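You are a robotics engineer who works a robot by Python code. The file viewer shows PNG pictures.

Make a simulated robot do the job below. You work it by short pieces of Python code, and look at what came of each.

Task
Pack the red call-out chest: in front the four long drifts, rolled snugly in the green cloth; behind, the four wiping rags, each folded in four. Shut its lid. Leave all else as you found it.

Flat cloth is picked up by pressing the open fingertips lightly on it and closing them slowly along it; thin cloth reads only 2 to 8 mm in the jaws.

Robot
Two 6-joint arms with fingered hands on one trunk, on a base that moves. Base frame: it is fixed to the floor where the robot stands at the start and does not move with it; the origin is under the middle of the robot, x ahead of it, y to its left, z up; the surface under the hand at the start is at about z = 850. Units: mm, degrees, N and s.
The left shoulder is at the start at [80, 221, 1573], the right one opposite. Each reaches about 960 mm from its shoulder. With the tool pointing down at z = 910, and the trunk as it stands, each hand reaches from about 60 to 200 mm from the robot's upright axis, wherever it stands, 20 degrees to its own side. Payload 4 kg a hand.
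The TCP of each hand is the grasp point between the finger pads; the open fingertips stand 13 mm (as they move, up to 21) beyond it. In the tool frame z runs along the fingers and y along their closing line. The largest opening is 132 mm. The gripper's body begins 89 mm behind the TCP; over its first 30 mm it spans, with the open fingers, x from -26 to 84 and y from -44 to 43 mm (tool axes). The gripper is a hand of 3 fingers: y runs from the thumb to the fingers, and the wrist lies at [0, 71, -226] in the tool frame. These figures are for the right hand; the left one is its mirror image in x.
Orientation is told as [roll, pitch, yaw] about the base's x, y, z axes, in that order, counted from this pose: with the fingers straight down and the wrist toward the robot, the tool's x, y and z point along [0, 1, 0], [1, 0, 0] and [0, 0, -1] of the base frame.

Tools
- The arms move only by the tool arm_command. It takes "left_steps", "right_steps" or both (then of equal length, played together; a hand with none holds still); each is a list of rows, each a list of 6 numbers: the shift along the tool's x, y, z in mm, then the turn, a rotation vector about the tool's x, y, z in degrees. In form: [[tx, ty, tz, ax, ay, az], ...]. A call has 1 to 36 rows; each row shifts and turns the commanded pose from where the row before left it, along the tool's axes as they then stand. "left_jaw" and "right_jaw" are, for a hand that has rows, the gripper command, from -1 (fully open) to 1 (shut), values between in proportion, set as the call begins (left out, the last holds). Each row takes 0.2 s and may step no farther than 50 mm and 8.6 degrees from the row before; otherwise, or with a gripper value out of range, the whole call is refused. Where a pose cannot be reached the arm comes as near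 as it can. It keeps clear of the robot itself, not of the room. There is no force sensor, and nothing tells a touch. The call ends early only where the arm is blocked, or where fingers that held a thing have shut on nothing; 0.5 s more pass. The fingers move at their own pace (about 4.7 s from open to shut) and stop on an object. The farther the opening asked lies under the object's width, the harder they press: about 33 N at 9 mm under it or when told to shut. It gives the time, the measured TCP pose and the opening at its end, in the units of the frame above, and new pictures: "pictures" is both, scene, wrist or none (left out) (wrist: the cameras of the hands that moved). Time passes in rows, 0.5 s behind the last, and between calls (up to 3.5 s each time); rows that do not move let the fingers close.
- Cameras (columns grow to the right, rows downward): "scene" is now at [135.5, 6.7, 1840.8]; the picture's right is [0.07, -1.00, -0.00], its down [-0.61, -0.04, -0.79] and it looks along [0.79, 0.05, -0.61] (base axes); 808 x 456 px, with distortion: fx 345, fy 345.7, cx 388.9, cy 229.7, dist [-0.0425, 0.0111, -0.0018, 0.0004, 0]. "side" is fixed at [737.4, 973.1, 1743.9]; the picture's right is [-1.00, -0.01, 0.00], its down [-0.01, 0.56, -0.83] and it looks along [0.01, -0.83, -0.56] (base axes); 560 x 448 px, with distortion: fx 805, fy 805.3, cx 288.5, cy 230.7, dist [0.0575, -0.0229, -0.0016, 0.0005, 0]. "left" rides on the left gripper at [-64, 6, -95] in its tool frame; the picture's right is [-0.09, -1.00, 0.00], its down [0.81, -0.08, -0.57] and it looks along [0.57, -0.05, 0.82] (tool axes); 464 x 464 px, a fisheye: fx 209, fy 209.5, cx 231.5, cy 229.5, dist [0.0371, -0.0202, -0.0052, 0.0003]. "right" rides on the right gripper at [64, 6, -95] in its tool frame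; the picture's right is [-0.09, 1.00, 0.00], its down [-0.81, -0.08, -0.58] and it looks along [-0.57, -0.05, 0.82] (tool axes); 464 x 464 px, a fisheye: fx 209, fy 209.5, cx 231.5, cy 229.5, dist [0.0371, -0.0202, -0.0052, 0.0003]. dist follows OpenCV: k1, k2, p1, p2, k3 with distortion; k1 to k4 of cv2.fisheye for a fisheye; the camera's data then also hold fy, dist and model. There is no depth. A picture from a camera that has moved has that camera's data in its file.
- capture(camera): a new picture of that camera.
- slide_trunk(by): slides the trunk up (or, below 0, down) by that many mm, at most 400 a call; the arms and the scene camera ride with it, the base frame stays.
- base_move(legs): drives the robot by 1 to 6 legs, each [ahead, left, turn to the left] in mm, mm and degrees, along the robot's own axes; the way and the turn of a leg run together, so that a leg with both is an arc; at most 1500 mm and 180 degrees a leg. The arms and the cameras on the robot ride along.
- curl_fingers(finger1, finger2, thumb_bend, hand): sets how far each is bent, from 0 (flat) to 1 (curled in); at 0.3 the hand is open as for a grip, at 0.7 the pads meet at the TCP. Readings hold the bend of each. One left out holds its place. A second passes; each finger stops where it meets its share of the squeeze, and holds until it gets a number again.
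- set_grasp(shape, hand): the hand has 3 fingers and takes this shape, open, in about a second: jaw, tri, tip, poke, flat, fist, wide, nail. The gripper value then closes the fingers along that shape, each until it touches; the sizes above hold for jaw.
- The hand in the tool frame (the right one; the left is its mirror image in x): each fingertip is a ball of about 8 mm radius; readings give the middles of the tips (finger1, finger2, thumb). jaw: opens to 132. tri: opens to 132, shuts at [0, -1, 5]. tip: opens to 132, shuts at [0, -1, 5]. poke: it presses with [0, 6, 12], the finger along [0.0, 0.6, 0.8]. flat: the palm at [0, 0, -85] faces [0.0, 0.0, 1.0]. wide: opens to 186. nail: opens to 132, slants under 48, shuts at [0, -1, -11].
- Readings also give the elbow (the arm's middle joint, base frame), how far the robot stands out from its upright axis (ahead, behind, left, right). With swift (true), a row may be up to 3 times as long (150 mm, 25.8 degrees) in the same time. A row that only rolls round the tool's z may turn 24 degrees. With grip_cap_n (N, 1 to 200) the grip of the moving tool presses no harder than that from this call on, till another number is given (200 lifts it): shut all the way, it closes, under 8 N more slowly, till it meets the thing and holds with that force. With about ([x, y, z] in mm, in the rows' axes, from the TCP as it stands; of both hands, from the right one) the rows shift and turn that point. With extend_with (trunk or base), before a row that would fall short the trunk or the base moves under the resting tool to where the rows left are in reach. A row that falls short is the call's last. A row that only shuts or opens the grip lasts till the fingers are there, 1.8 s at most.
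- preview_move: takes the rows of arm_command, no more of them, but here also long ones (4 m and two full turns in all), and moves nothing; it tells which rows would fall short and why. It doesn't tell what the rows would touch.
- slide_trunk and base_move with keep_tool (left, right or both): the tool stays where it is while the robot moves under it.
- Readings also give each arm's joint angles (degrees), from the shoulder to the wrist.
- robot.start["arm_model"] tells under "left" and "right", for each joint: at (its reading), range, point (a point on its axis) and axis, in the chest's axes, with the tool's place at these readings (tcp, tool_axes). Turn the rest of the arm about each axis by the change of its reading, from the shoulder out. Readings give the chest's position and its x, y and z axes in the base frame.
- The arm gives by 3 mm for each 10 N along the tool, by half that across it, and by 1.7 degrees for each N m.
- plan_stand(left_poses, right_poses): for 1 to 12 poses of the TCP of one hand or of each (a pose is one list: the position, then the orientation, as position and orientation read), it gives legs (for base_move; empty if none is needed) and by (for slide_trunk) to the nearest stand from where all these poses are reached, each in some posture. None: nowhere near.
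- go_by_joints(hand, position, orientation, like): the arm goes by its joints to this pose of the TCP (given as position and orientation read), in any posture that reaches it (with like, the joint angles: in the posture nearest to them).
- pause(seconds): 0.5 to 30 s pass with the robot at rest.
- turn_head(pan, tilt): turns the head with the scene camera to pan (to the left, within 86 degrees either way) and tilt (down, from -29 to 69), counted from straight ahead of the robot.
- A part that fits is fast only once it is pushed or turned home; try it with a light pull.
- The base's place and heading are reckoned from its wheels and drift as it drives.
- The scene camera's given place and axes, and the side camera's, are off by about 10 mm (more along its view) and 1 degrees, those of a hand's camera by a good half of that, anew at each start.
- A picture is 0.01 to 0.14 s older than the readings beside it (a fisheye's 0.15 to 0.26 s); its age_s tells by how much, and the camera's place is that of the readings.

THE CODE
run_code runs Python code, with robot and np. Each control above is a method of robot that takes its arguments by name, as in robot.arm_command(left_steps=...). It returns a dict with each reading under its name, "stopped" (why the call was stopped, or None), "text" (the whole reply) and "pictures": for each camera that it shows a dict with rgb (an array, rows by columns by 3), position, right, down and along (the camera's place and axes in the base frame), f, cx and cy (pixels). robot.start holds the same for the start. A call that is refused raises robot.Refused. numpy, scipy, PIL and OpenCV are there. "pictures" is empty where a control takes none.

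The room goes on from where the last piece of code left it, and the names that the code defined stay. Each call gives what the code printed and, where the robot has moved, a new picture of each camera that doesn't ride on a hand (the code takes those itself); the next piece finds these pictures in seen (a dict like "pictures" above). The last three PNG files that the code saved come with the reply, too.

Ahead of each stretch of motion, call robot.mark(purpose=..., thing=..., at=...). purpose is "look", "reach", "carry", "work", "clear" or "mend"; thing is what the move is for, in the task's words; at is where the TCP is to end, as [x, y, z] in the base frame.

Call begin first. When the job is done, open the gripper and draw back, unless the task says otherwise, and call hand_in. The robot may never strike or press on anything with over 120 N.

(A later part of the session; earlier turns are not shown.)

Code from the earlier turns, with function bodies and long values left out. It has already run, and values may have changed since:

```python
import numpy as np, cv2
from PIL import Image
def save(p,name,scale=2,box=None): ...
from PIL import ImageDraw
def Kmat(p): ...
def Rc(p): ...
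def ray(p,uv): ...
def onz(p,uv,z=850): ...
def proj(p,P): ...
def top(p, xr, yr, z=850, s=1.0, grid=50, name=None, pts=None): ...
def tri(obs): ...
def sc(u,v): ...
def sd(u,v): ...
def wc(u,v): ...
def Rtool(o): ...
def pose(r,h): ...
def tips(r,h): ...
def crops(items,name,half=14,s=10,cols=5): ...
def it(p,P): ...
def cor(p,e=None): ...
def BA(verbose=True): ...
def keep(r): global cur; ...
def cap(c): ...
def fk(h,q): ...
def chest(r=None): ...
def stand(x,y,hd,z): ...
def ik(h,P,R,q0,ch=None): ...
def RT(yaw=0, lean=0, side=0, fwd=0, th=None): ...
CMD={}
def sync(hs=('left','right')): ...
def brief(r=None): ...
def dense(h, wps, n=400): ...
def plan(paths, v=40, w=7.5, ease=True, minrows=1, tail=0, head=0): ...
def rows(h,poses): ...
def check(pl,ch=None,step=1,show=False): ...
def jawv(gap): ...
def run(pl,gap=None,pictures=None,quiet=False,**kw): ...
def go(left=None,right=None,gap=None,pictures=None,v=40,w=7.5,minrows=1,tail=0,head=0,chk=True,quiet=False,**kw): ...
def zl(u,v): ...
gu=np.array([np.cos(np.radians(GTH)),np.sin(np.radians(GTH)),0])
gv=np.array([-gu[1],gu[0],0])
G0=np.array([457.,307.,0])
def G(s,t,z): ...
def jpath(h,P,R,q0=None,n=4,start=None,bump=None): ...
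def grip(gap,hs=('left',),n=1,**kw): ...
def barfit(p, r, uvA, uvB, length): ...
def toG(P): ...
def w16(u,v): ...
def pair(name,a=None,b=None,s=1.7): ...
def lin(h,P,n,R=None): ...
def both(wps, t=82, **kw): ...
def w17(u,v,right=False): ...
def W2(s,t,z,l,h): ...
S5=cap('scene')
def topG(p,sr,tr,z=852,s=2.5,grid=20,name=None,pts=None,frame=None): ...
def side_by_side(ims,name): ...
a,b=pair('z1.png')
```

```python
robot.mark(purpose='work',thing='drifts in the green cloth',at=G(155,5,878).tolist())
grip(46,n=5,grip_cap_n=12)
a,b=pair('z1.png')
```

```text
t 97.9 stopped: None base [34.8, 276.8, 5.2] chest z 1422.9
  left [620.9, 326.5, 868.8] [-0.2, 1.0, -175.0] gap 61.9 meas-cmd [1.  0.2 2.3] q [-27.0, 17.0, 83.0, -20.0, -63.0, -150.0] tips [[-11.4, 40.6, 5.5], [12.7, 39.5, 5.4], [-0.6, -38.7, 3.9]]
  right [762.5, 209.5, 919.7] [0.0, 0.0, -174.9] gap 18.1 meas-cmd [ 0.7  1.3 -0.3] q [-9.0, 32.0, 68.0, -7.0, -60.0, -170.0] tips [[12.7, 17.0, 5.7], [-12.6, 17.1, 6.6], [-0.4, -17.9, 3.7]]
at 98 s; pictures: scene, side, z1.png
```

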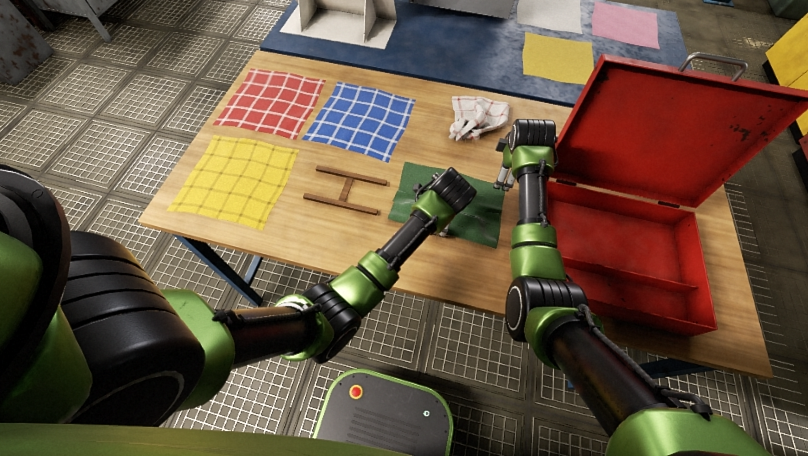

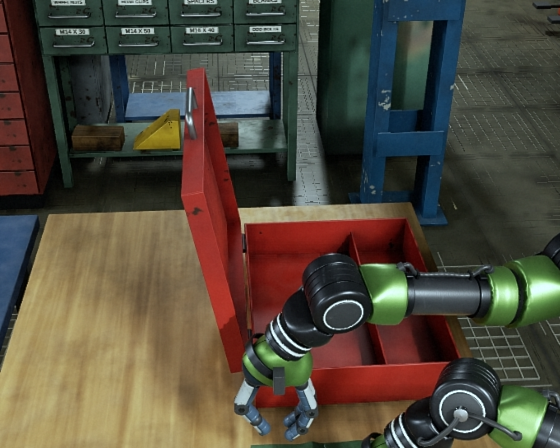

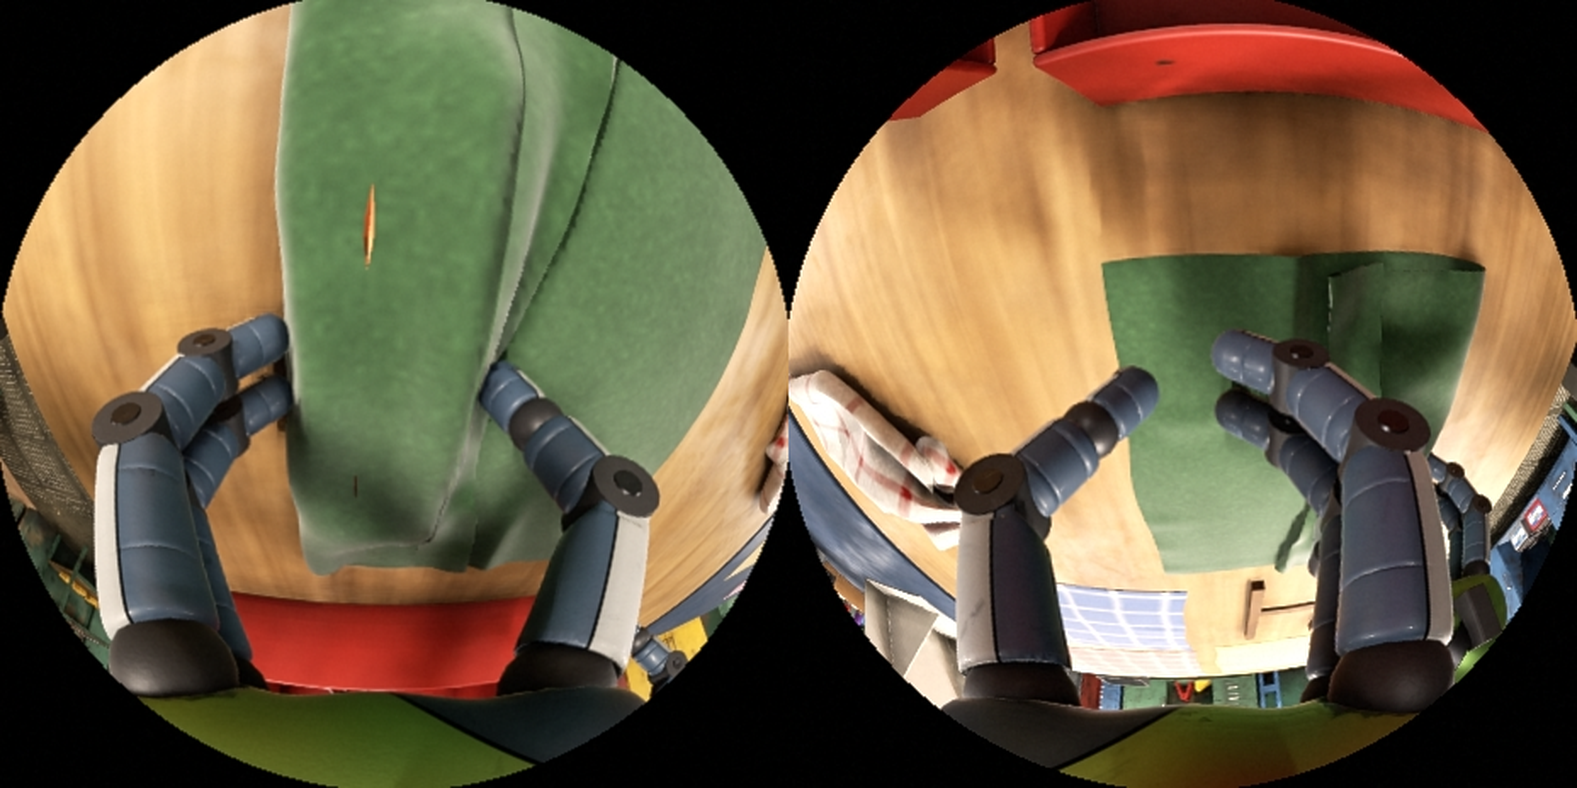

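```python
def FT(F,T,t=5,h='left'):
    F=np.array(F,float);T=np.array(T,float); d=T-F; l=np.arctan2(d[1]-1.3,d[0]); m=(F+T)/2
    c=m-4.6*np.array([np.sin(l),-np.cos(l)])
    return W2(c[0],t,c[1],np.degrees(l),h)
F=(125.5,861)
go(left=[FT(F,(201,874)),FT(F,(195,883))],v=2.0,w=2.5)
a,b=pair('z1.png')
```

```text
check left 8 rows err 0.0 jump 2 min [ -31.    8.   82.  -33.  -62. -149.] max [ -27.   16.   90.  -20.  -51. -140.]
t 100.1 stopped: None base [34.8, 276.8, 5.1] chest z 1422.9
  left [614.8, 325.9, 877.6] [-0.1, 16.5, -175.0] gap 34.7 meas-cmd [-0.1  0.1  1.2] q [-31.0, 8.0, 92.0, -33.0, -52.0, -140.0] tips [[-11.6, 24.7, 3.2], [11.5, 26.0, 5.0], [0.1, -20.8, 3.2]]
  right [762.5, 209.5, 919.9] [0.0, 0.0, -174.9] gap 18.1 meas-cmd [ 0.7  1.3 -0.1] q [-9.0, 32.0, 68.0, -7.0, -60.0, -170.0] tips [[12.7, 17.0, 5.7], [-12.6, 17.1, 6.6], [-0.4, -17.9, 3.7]]
at 100 s; pictures: scene, side, z1.png
```

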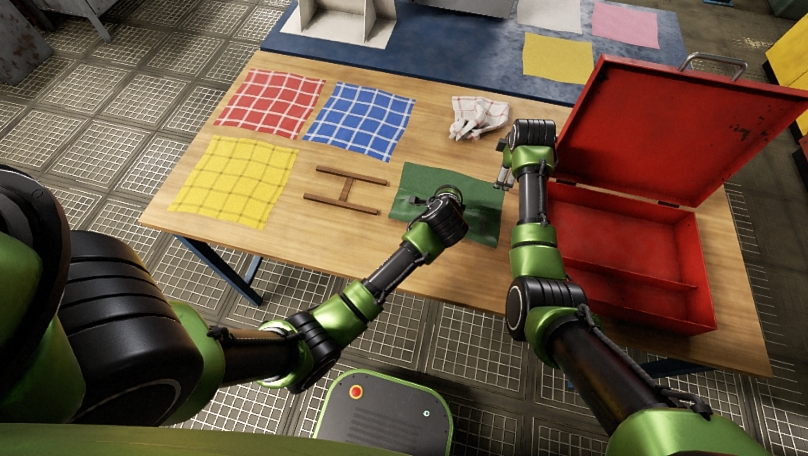

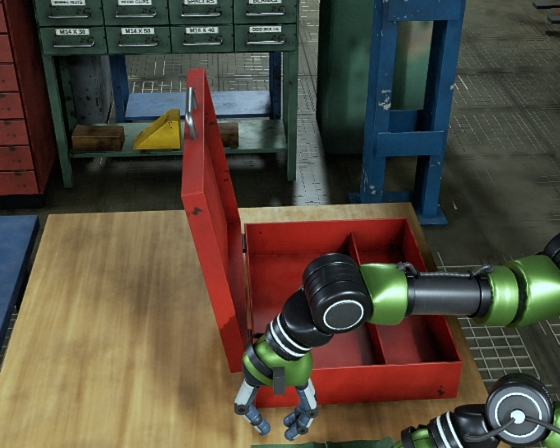

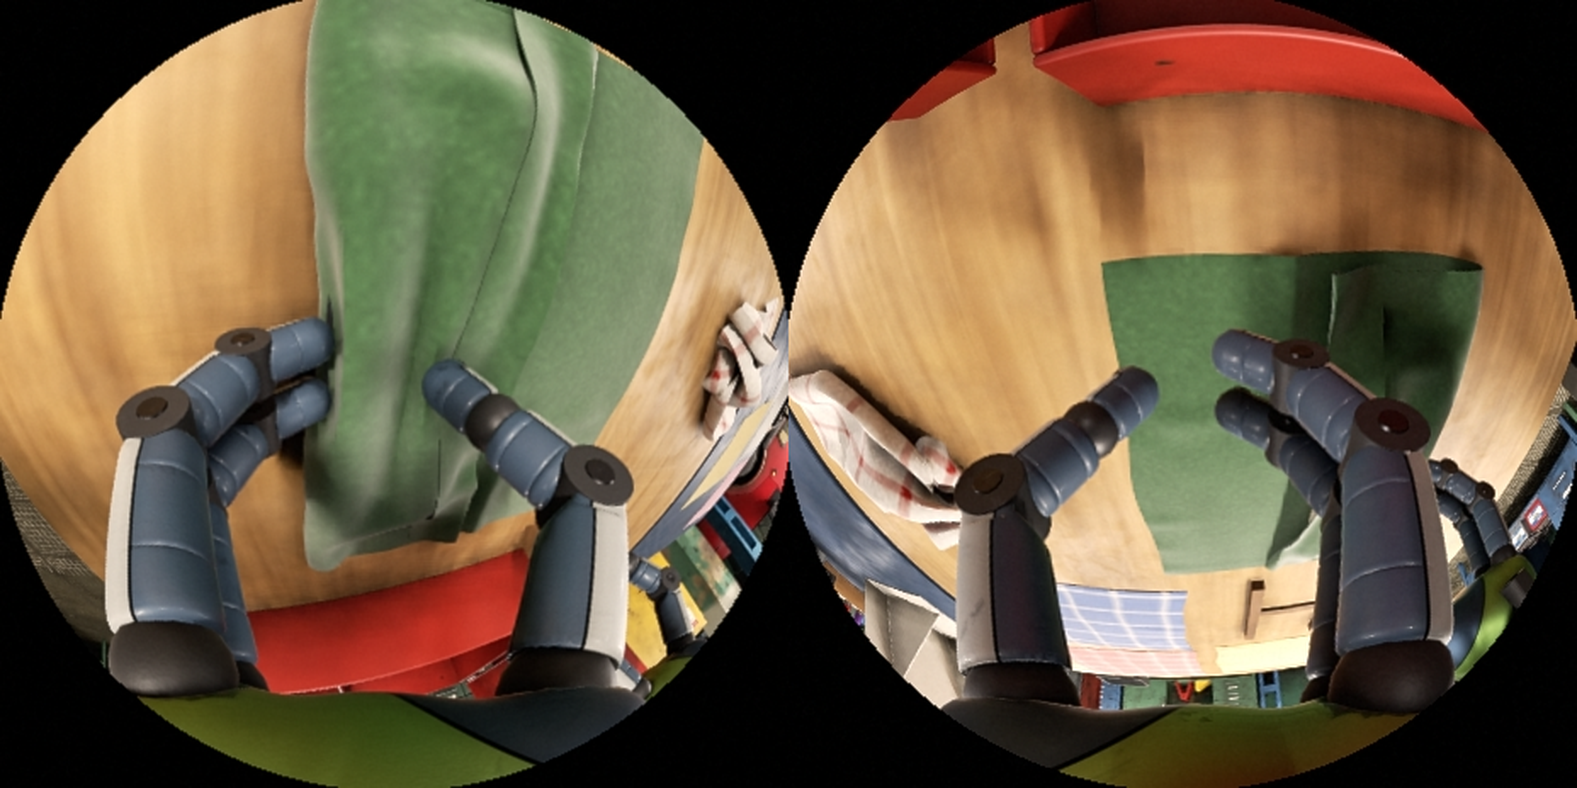

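```python
def enh(p,box,s,name=None,lo=2,hi=99.5):
    im=Image.fromarray(p['rgb']).crop(box); g=np.array(im).astype(float)
    m=(g[...,1]>g[...,0]*1.1)&(g[...,1]>g[...,2]*1.1)
    l,h=np.percentile(g[...,1][m],[lo,hi]); y=np.clip((g[...,1]-l)/(h-l),0,1)*255
    g[m]=np.stack([y*.8,y,y*.8],-1)[m]
    I=Image.fromarray(g.astype(np.uint8)).resize((int(im.width*s),int(im.height*s)),Image.BICUBIC)
    if name: I.save(name)
    return I
enh(a,(140,0,400,350),3.2,'z1.png')
S5=cap('scene'); enh(S5,(370,150,520,260),8,'z2.png')
print(toG(tips(cur,'left')).round(1))
side_by_side([topG(a,(90,260),(-150,150),853,3),topG(b,(90,260),(-180,40),853,3)],'z3.png')
```

```text
[[136.1  16.7 867.5]
 [135.3  -6.4 865.4]
 [179.7   5.  880.4]]
at 100 s; pictures: z1.png, z2.png, z3.png
```

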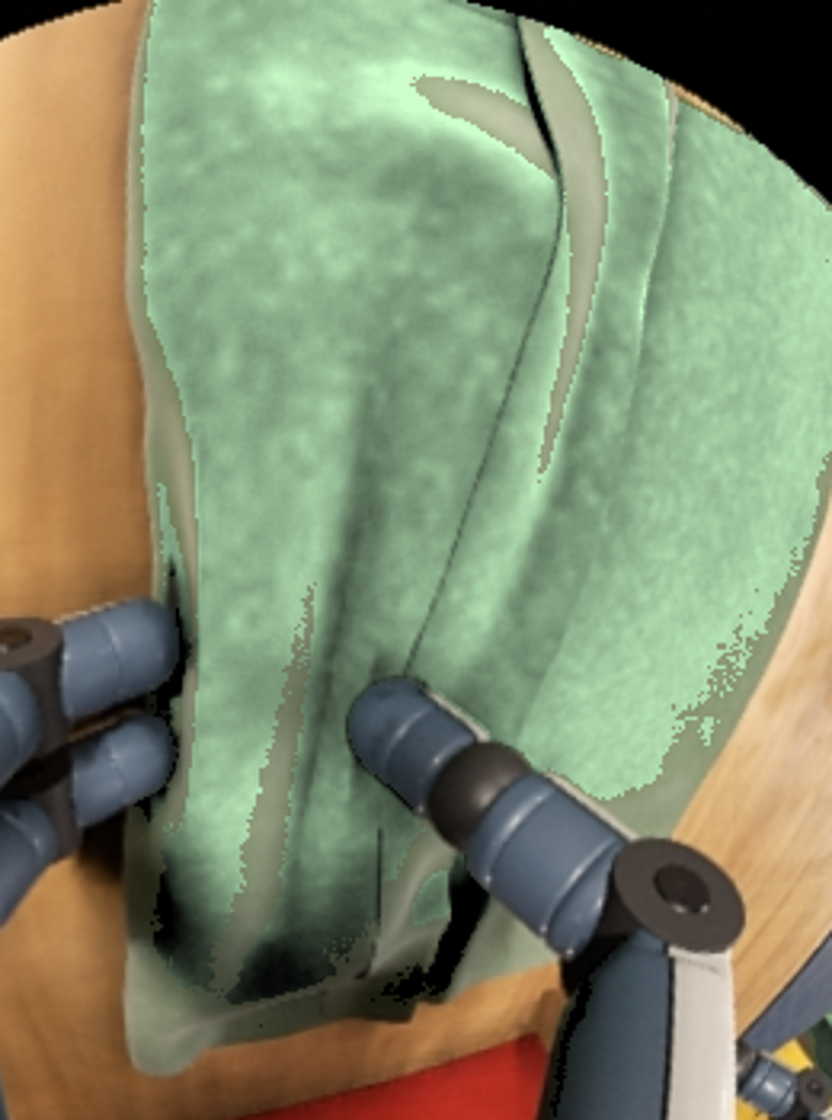

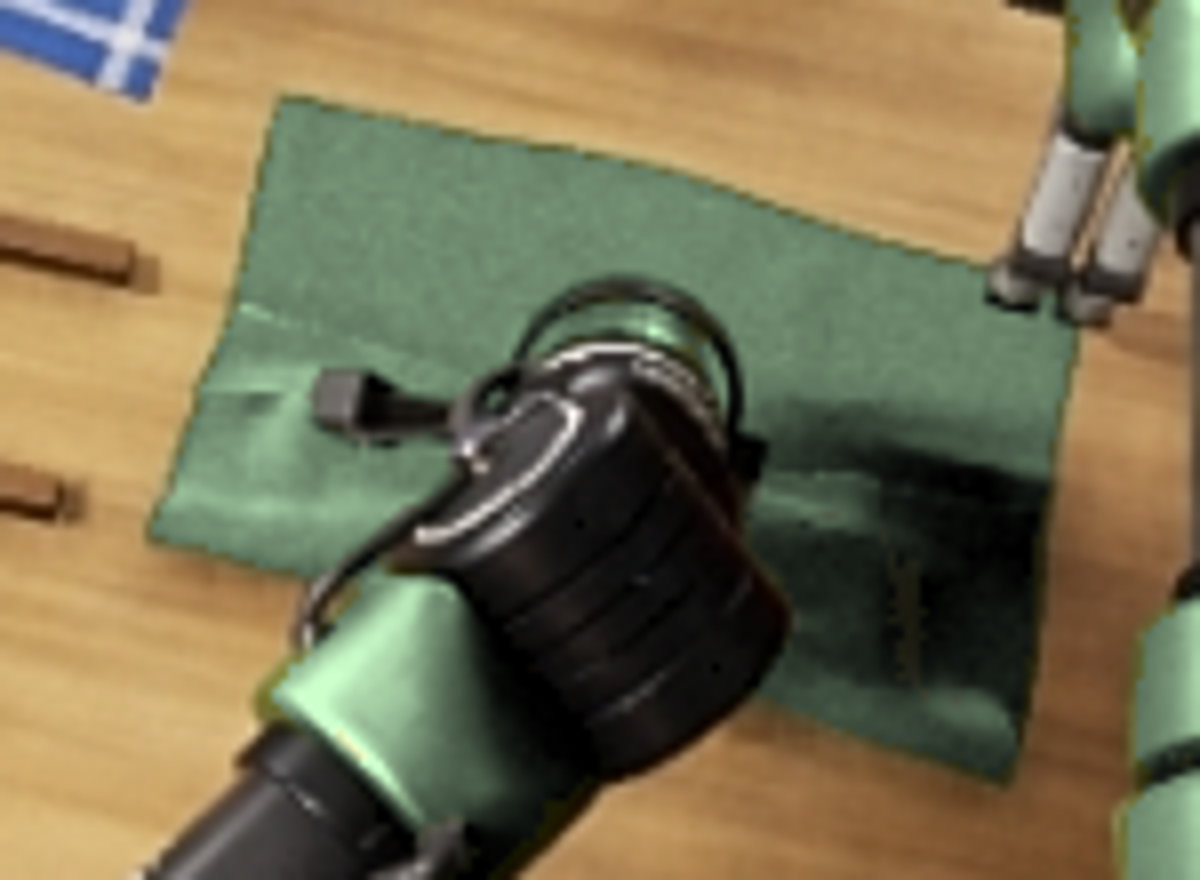

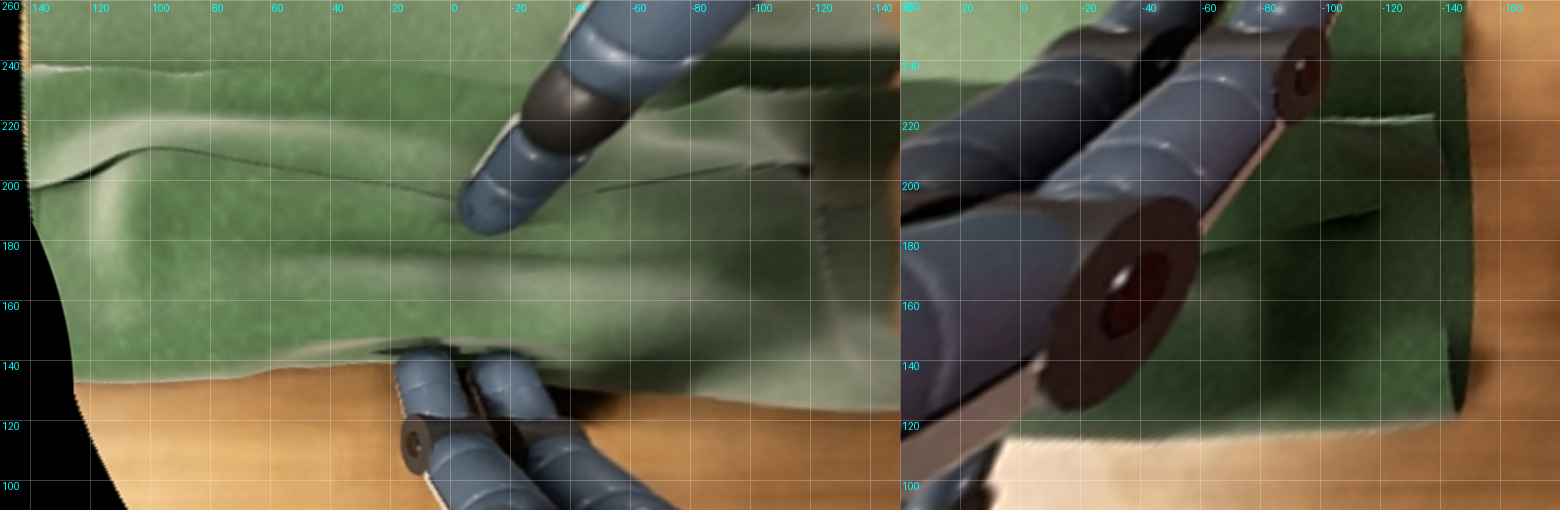

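```python
robot.mark(purpose='mend',thing='drifts in the green cloth',at=G(178,5,865).tolist())
go(left=[W2(160,5,888,14,'left'),W2(172,5,890,6,'left'),W2(177,5,880,1,'left')],v=3,w=2,gap=98,grip_cap_n=200,quiet=True)
a=cap('left')
go(left=[W2(177,5,864.5,0.7,'left')],v=6)
a,b=pair('z1.png'); print(toG(tips(cur,'left')).round(1))
topG(a,(90,280),(-150,150),858,3,name='z2.png');
```

```text
check left 13 rows err 0.0 jump 2 min [ -31.    9.   81.  -33.  -63. -151.] max [ -26.   19.   91.  -19.  -52. -140.]
 check left 4 rows err 0.0 jump 2 min [ -26.   19.   78.  -19.  -63. -151.] max [ -26.   19.   81.  -19.  -61. -150.]
t 104.6 stopped: None base [34.8, 276.8, 5.2] chest z 1422.9
  left [633.1, 327.1, 864.9] [-0.1, 0.9, -175.0] gap 97.0 meas-cmd [ 0.2 -0.3  0.4] q [-27.0, 18.0, 80.0, -20.0, -62.0, -150.0] tips [[-12.0, 56.5, 6.6], [12.2, 56.0, 4.8], [-0.6, -58.2, 3.8]]
  right [762.6, 209.5, 919.8] [0.0, 0.0, -174.9] gap 18.1 meas-cmd [ 0.8  1.3 -0.2] q [-9.0, 32.0, 68.0, -7.0, -60.0, -170.0] tips [[12.7, 17.0, 5.7], [-12.6, 17.1, 6.6], [-0.4, -17.9, 3.7]]
[[120.8  16.7 857.4]
 [121.3  -7.5 859.2]
 [235.4   5.3 862. ]]
at 105 s; pictures: scene, side, z1.png, z2.png
```

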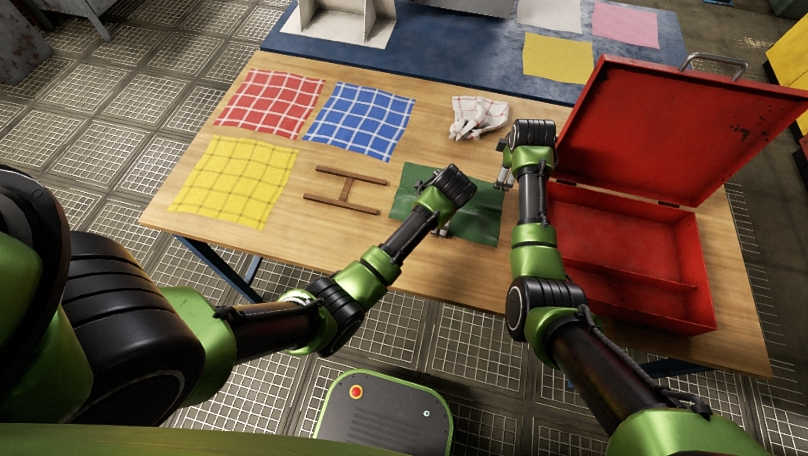

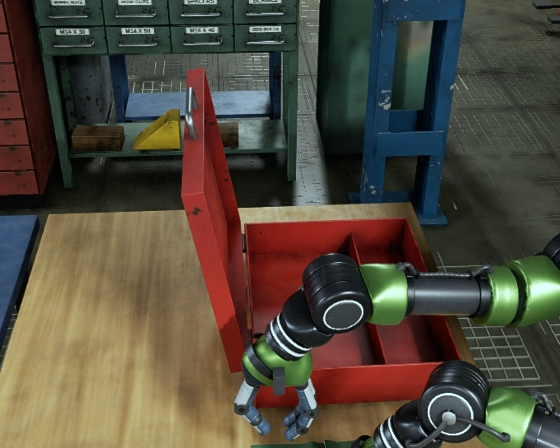

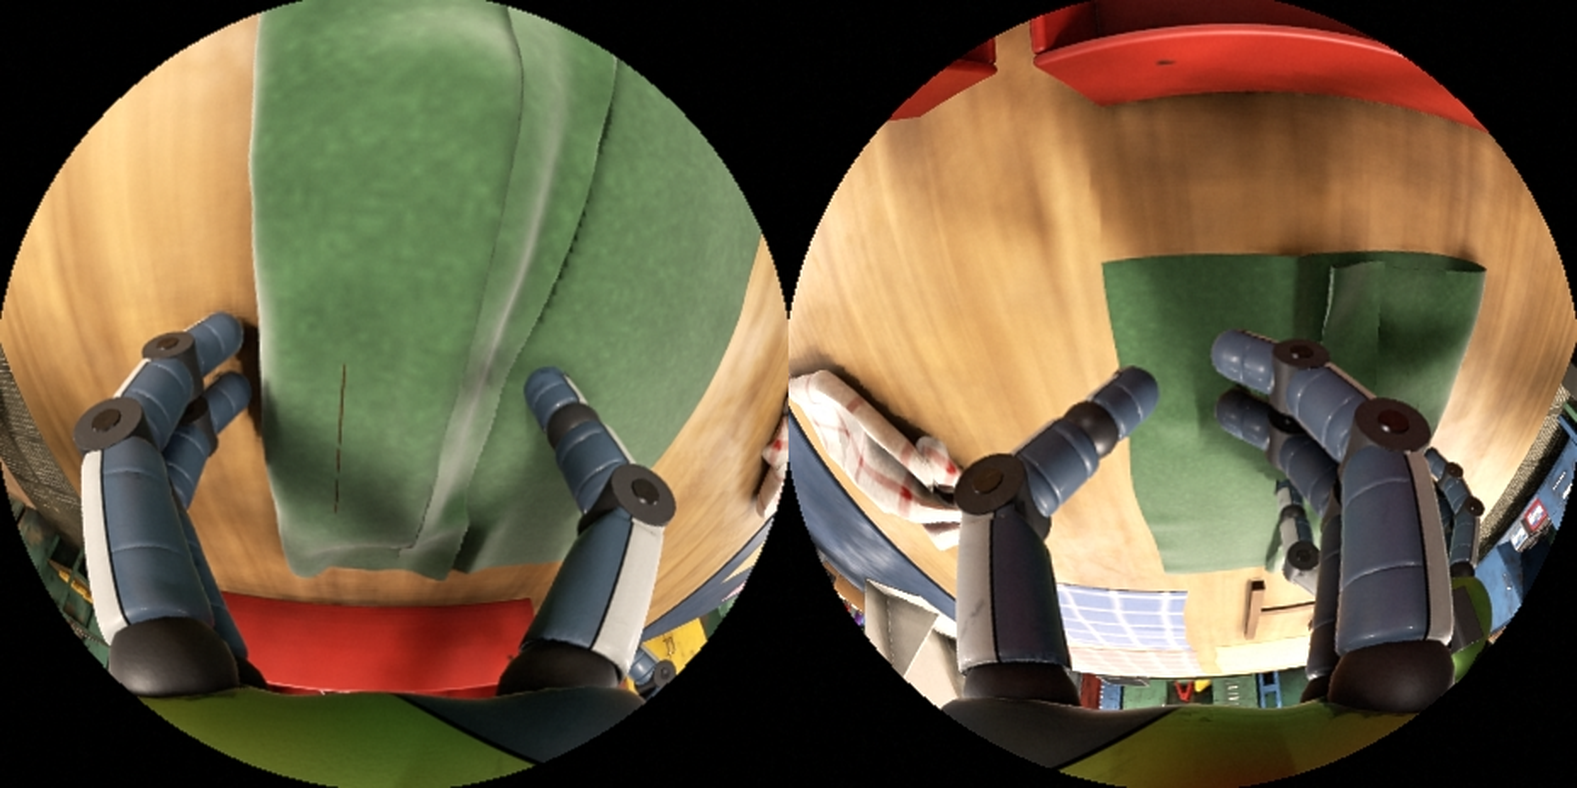

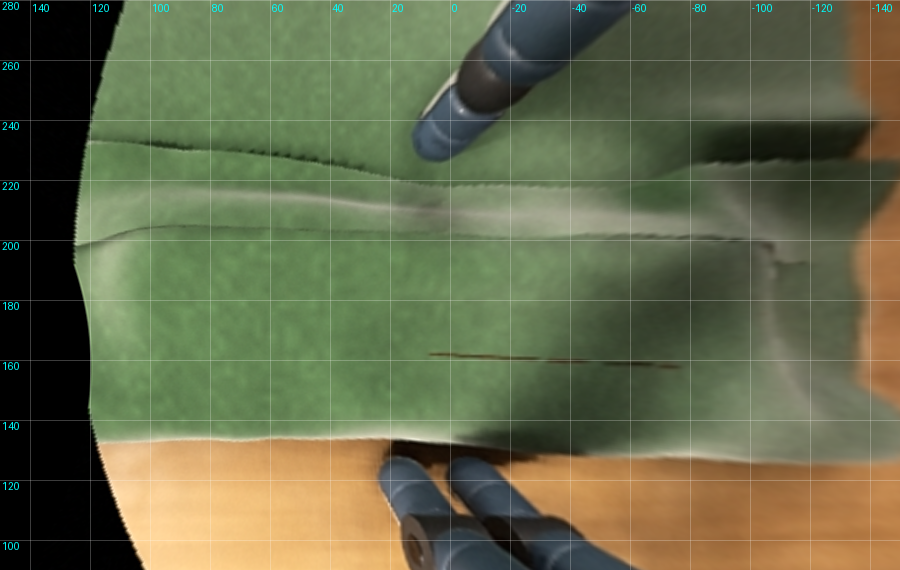

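```python
robot.mark(purpose='work',thing='drifts in the green cloth',at=G(172,5,862).tolist())
pl={'left':lin('left',G(172,5,862),5,RT(-180,0.3,th=5))}; pl['left']+=[pl['left'][-1]]*7
run(pl,gap=38,grip_cap_n=200)
a,b=pair('z1.png'); print(toG(tips(cur,'left')).round(1))
topG(a,(90,280),(-150,150),858,3,name='z2.png');
```

```text
t 107.4 stopped: None base [34.9, 276.8, 5.1] chest z 1422.8
  left [629.2, 325.9, 865.0] [0.1, 0.3, -175.0] gap 30.8 meas-cmd [ 1.3 -1.1  3. ] q [-27.0, 18.0, 80.0, -19.0, -62.0, -150.0] tips [[-12.1, 24.3, 5.5], [11.5, 25.7, 5.4], [-0.3, -23.9, 3.9]]
  right [762.6, 209.3, 919.7] [0.0, 0.0, -174.9] gap 18.1 meas-cmd [ 0.8  1.1 -0.3] q [-9.0, 32.0, 68.0, -7.0, -60.0, -170.0] tips [[12.7, 17.0, 5.7], [-12.6, 17.1, 6.6], [-0.4, -17.9, 3.7]]
[[148.9  15.9 859.4]
 [147.5  -7.7 859.5]
 [197.1   4.1 861.2]]
at 109 s; pictures: scene, side, z1.png, z2.png
```

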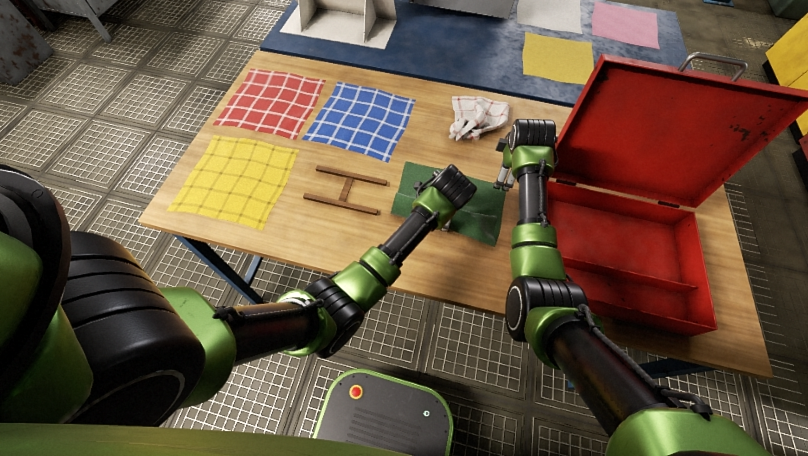

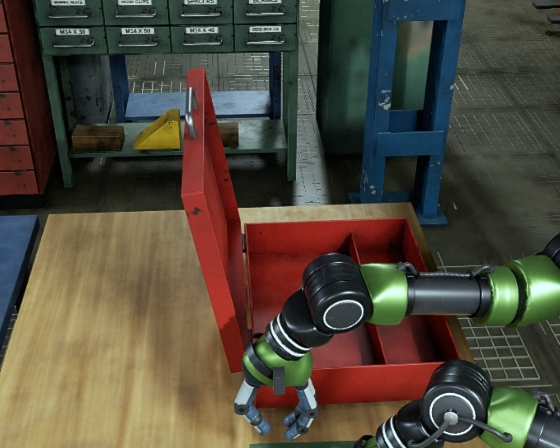

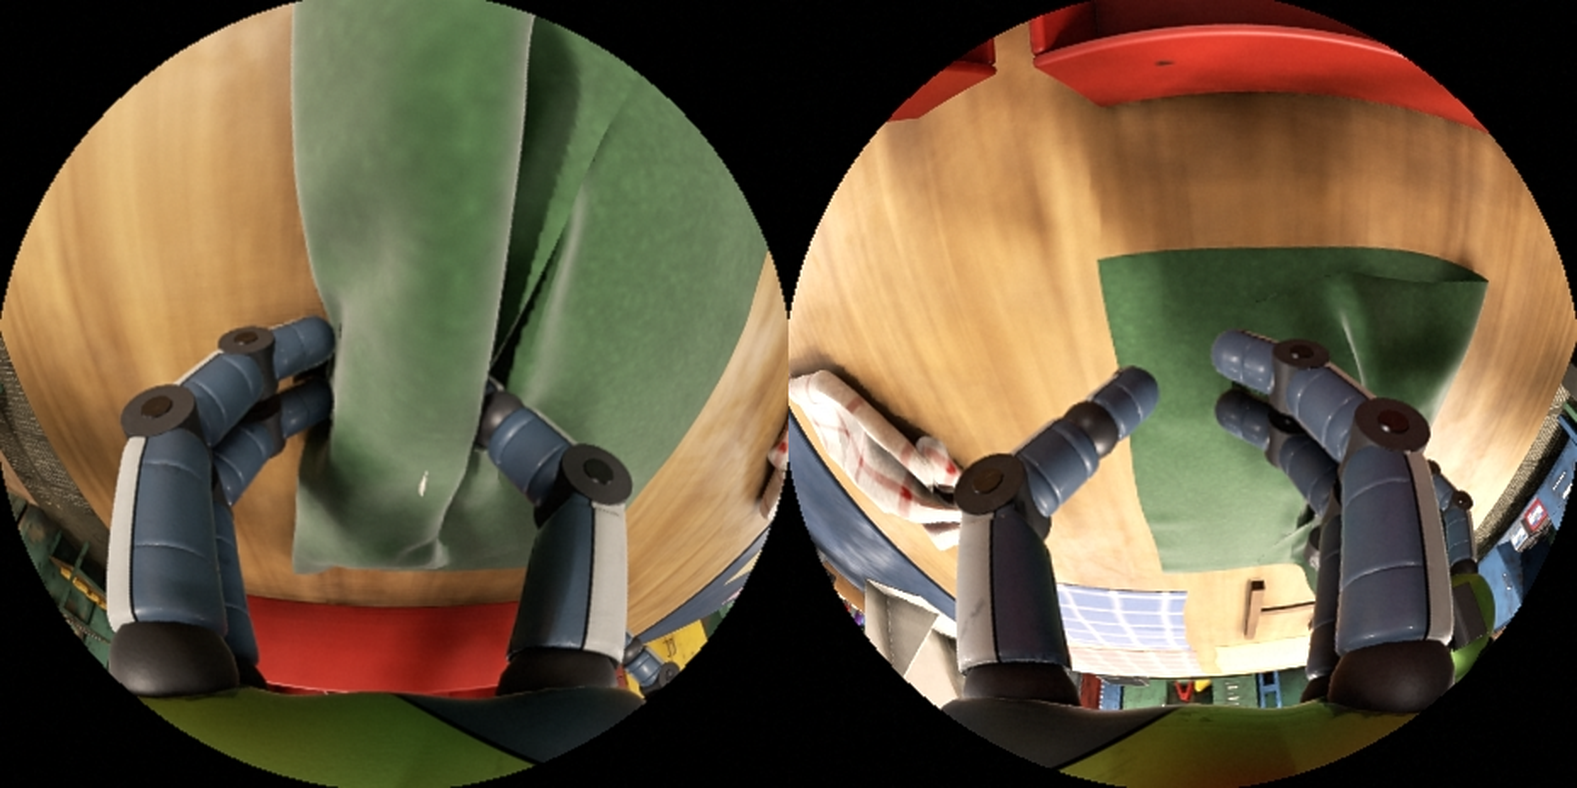

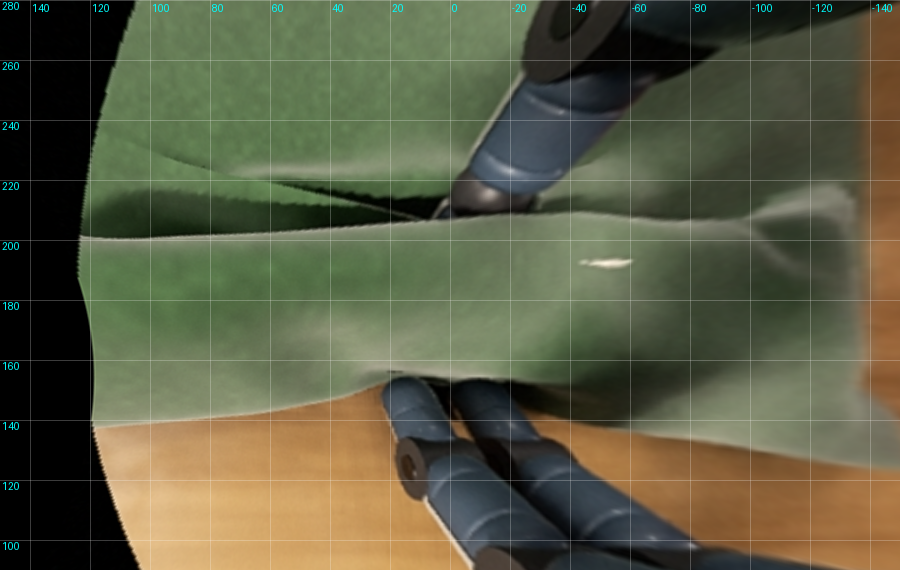

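```python
pl={'left':lin('left',G(174,5,866),1)}
CMDs=CMD['left']; 
pl['left']+=[(G(174+k*3.6,5,866+k*0.3),RT(-180,0.3-k*0.8,th=5)) for k in range(1,6)]
run(pl,gap=56)
a,b=pair('z1.png'); print(toG(tips(cur,'left')).round(1))
topG(a,(90,280),(-150,150),858,3,name='z2.png');
```

```text
t 114.6 stopped: None base [34.8, 276.8, 5.2] chest z 1422.9
  left [647.6, 328.4, 868.2] [0.0, -3.6, -175.0] gap 56.7 meas-cmd [-0.2 -0.3  0.7] q [-25.0, 23.0, 74.0, -16.0, -64.0, -152.0] tips [[-12.1, 37.7, 5.1], [12.1, 38.7, 5.0], [-0.1, -36.9, 3.6]]
  right [762.4, 209.4, 919.9] [0.0, 0.0, -174.9] gap 18.1 meas-cmd [ 0.6  1.2 -0.1] q [-9.0, 32.0, 68.0, -7.0, -60.0, -170.0] tips [[12.7, 17.0, 5.7], [-12.6, 17.1, 6.6], [-0.4, -17.9, 3.7]]
[[153.8  16.8 865.5]
 [152.8  -7.4 865.6]
 [228.3   4.8 862.3]]
at 115 s; pictures: scene, side, z1.png, z2.png
```

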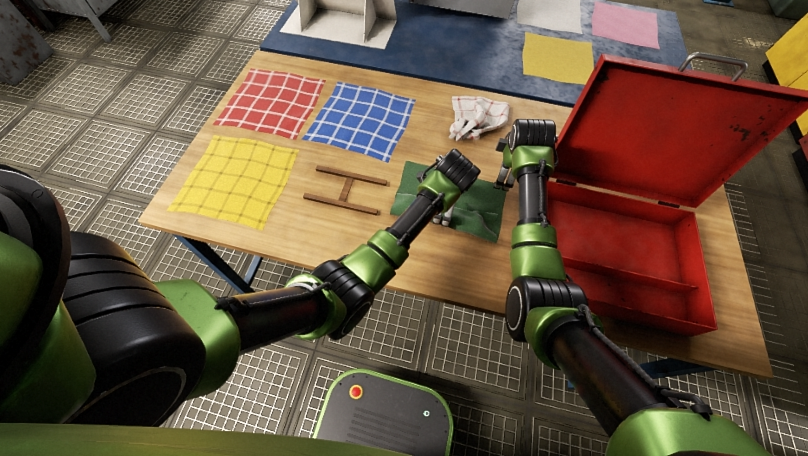

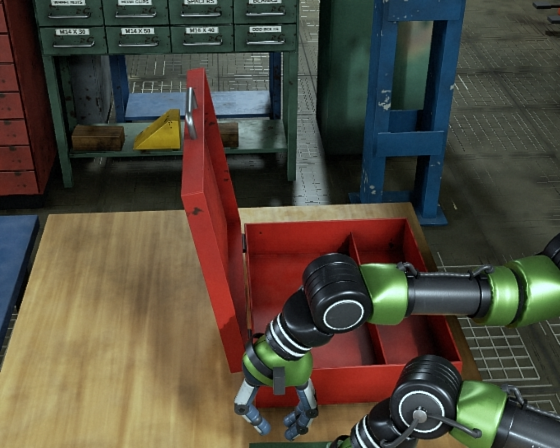

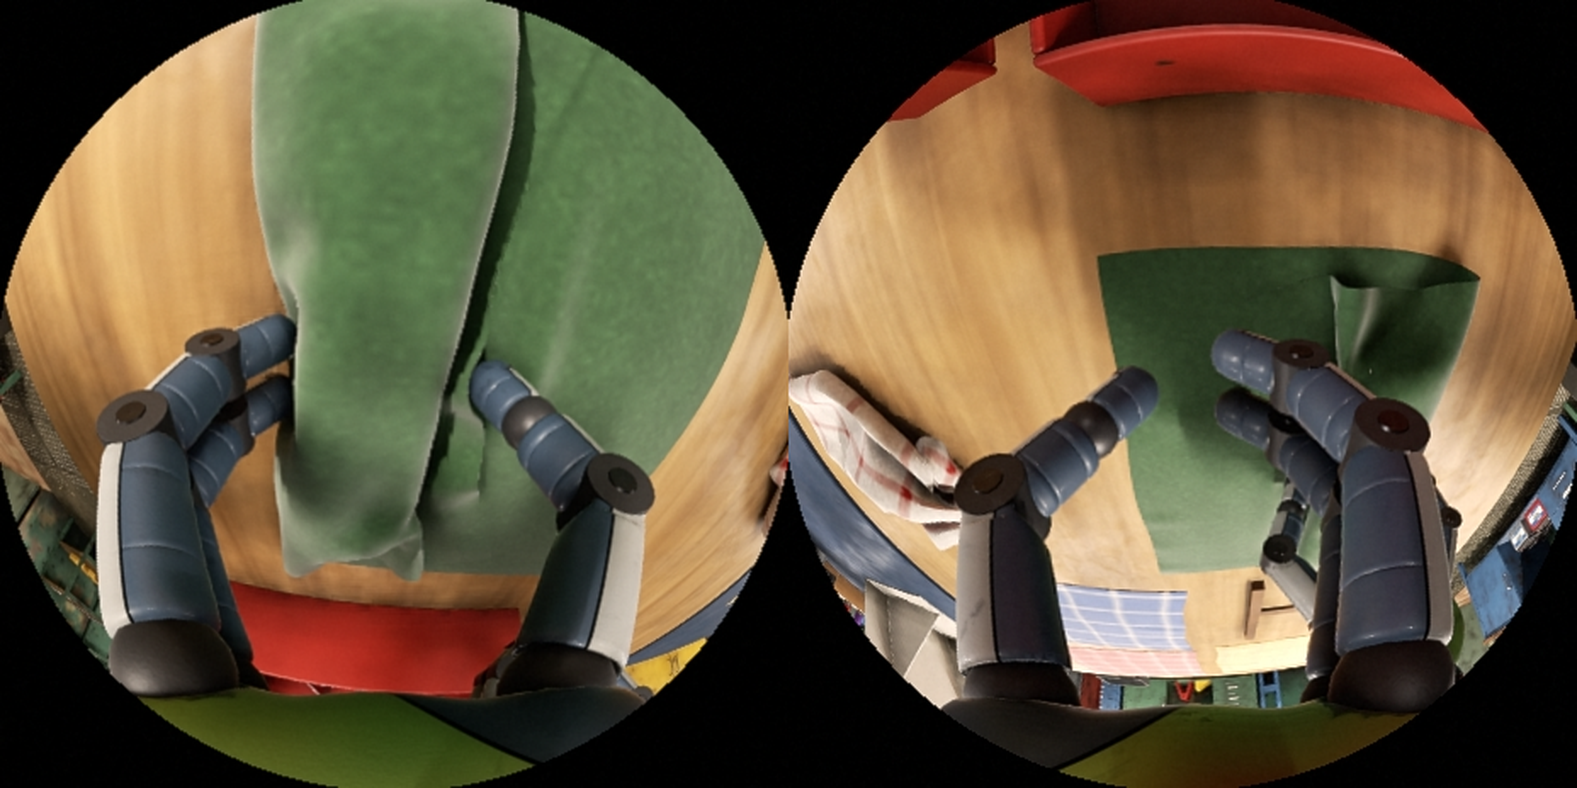

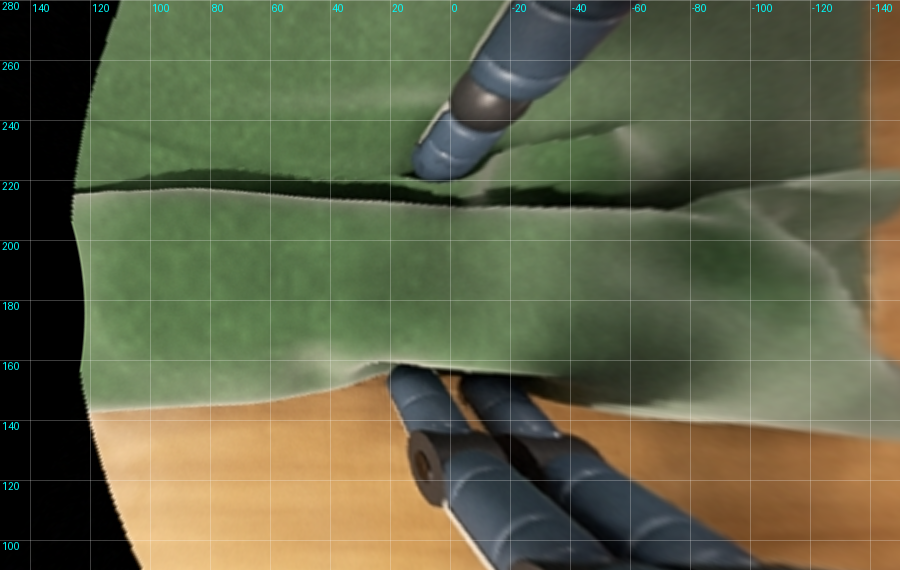

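```python
robot.mark(purpose='clear',thing='drifts in the green cloth',at=G(190,5,915).tolist())
go(left=[W2(189,5,872,-3,'left'),W2(188,5,880,-2,'left')],v=5,gap=74,minrows=3,quiet=True)
robot.mark(purpose='reach',thing='green cloth, far edge',at=G(328,78,880).tolist())
go(left=[W2(195,12,908,0,'left'),W2(270,55,915,0,'left'),W2(325,78,890,0,'left')],right=[W2(298,-120,918,0,'right'),W2(312,-98,905,0,'right'),W2(325,-78,890,0,'right')],v=22,gap={'left':26,'right':26})
a,b=pair('z1.png')
side_by_side([topG(a,(90,380),(-40,180),852,3),topG(b,(90,380),(-180,40),852,3)],'z3.png')
S5=cap('scene'); save(S5,'z2.png',7,(370,130,530,270))
```

```text
check left 4 rows err 0.0 jump 2 min [ -25.   23.   73.  -17.  -65. -152.] max [ -25.   24.   76.  -16.  -64. -152.]
 check left 10 rows err 0.0 jump 8 min [ -25.   22.   45.  -17.  -67. -161.] max [ -14.   42.   81.  -12.  -48. -153.]
 check right 10 rows err 0.0 jump 3 min [ -13.   33.   47.  -11.  -60. -170.] max [  -9.   41.   66.   -7.  -49. -163.]
t 118.6 stopped: None base [34.8, 276.8, 5.2] chest z 1422.9
  left [774.6, 413.3, 890.3] [0.1, -0.2, -175.0] gap 26.5 meas-cmd [0.6 0.3 0.3] q [-14.0, 41.0, 48.0, -12.0, -50.0, -162.0] tips [[-11.5, 20.8, 4.6], [11.9, 20.7, 4.3], [-0.3, -22.4, 3.5]]
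  right [788.1, 259.1, 889.8] [0.1, 0.0, -174.9] gap 25.8 meas-cmd [ 0.5  1.5 -0.2] q [-13.0, 40.0, 49.0, -11.0, -50.0, -163.0] tips [[12.1, 21.4, 5.4], [-12.5, 20.4, 6.4], [-0.5, -22.0, 4.1]]
at 119 s; pictures: scene, side, z1.png, z3.png, z2.png
```

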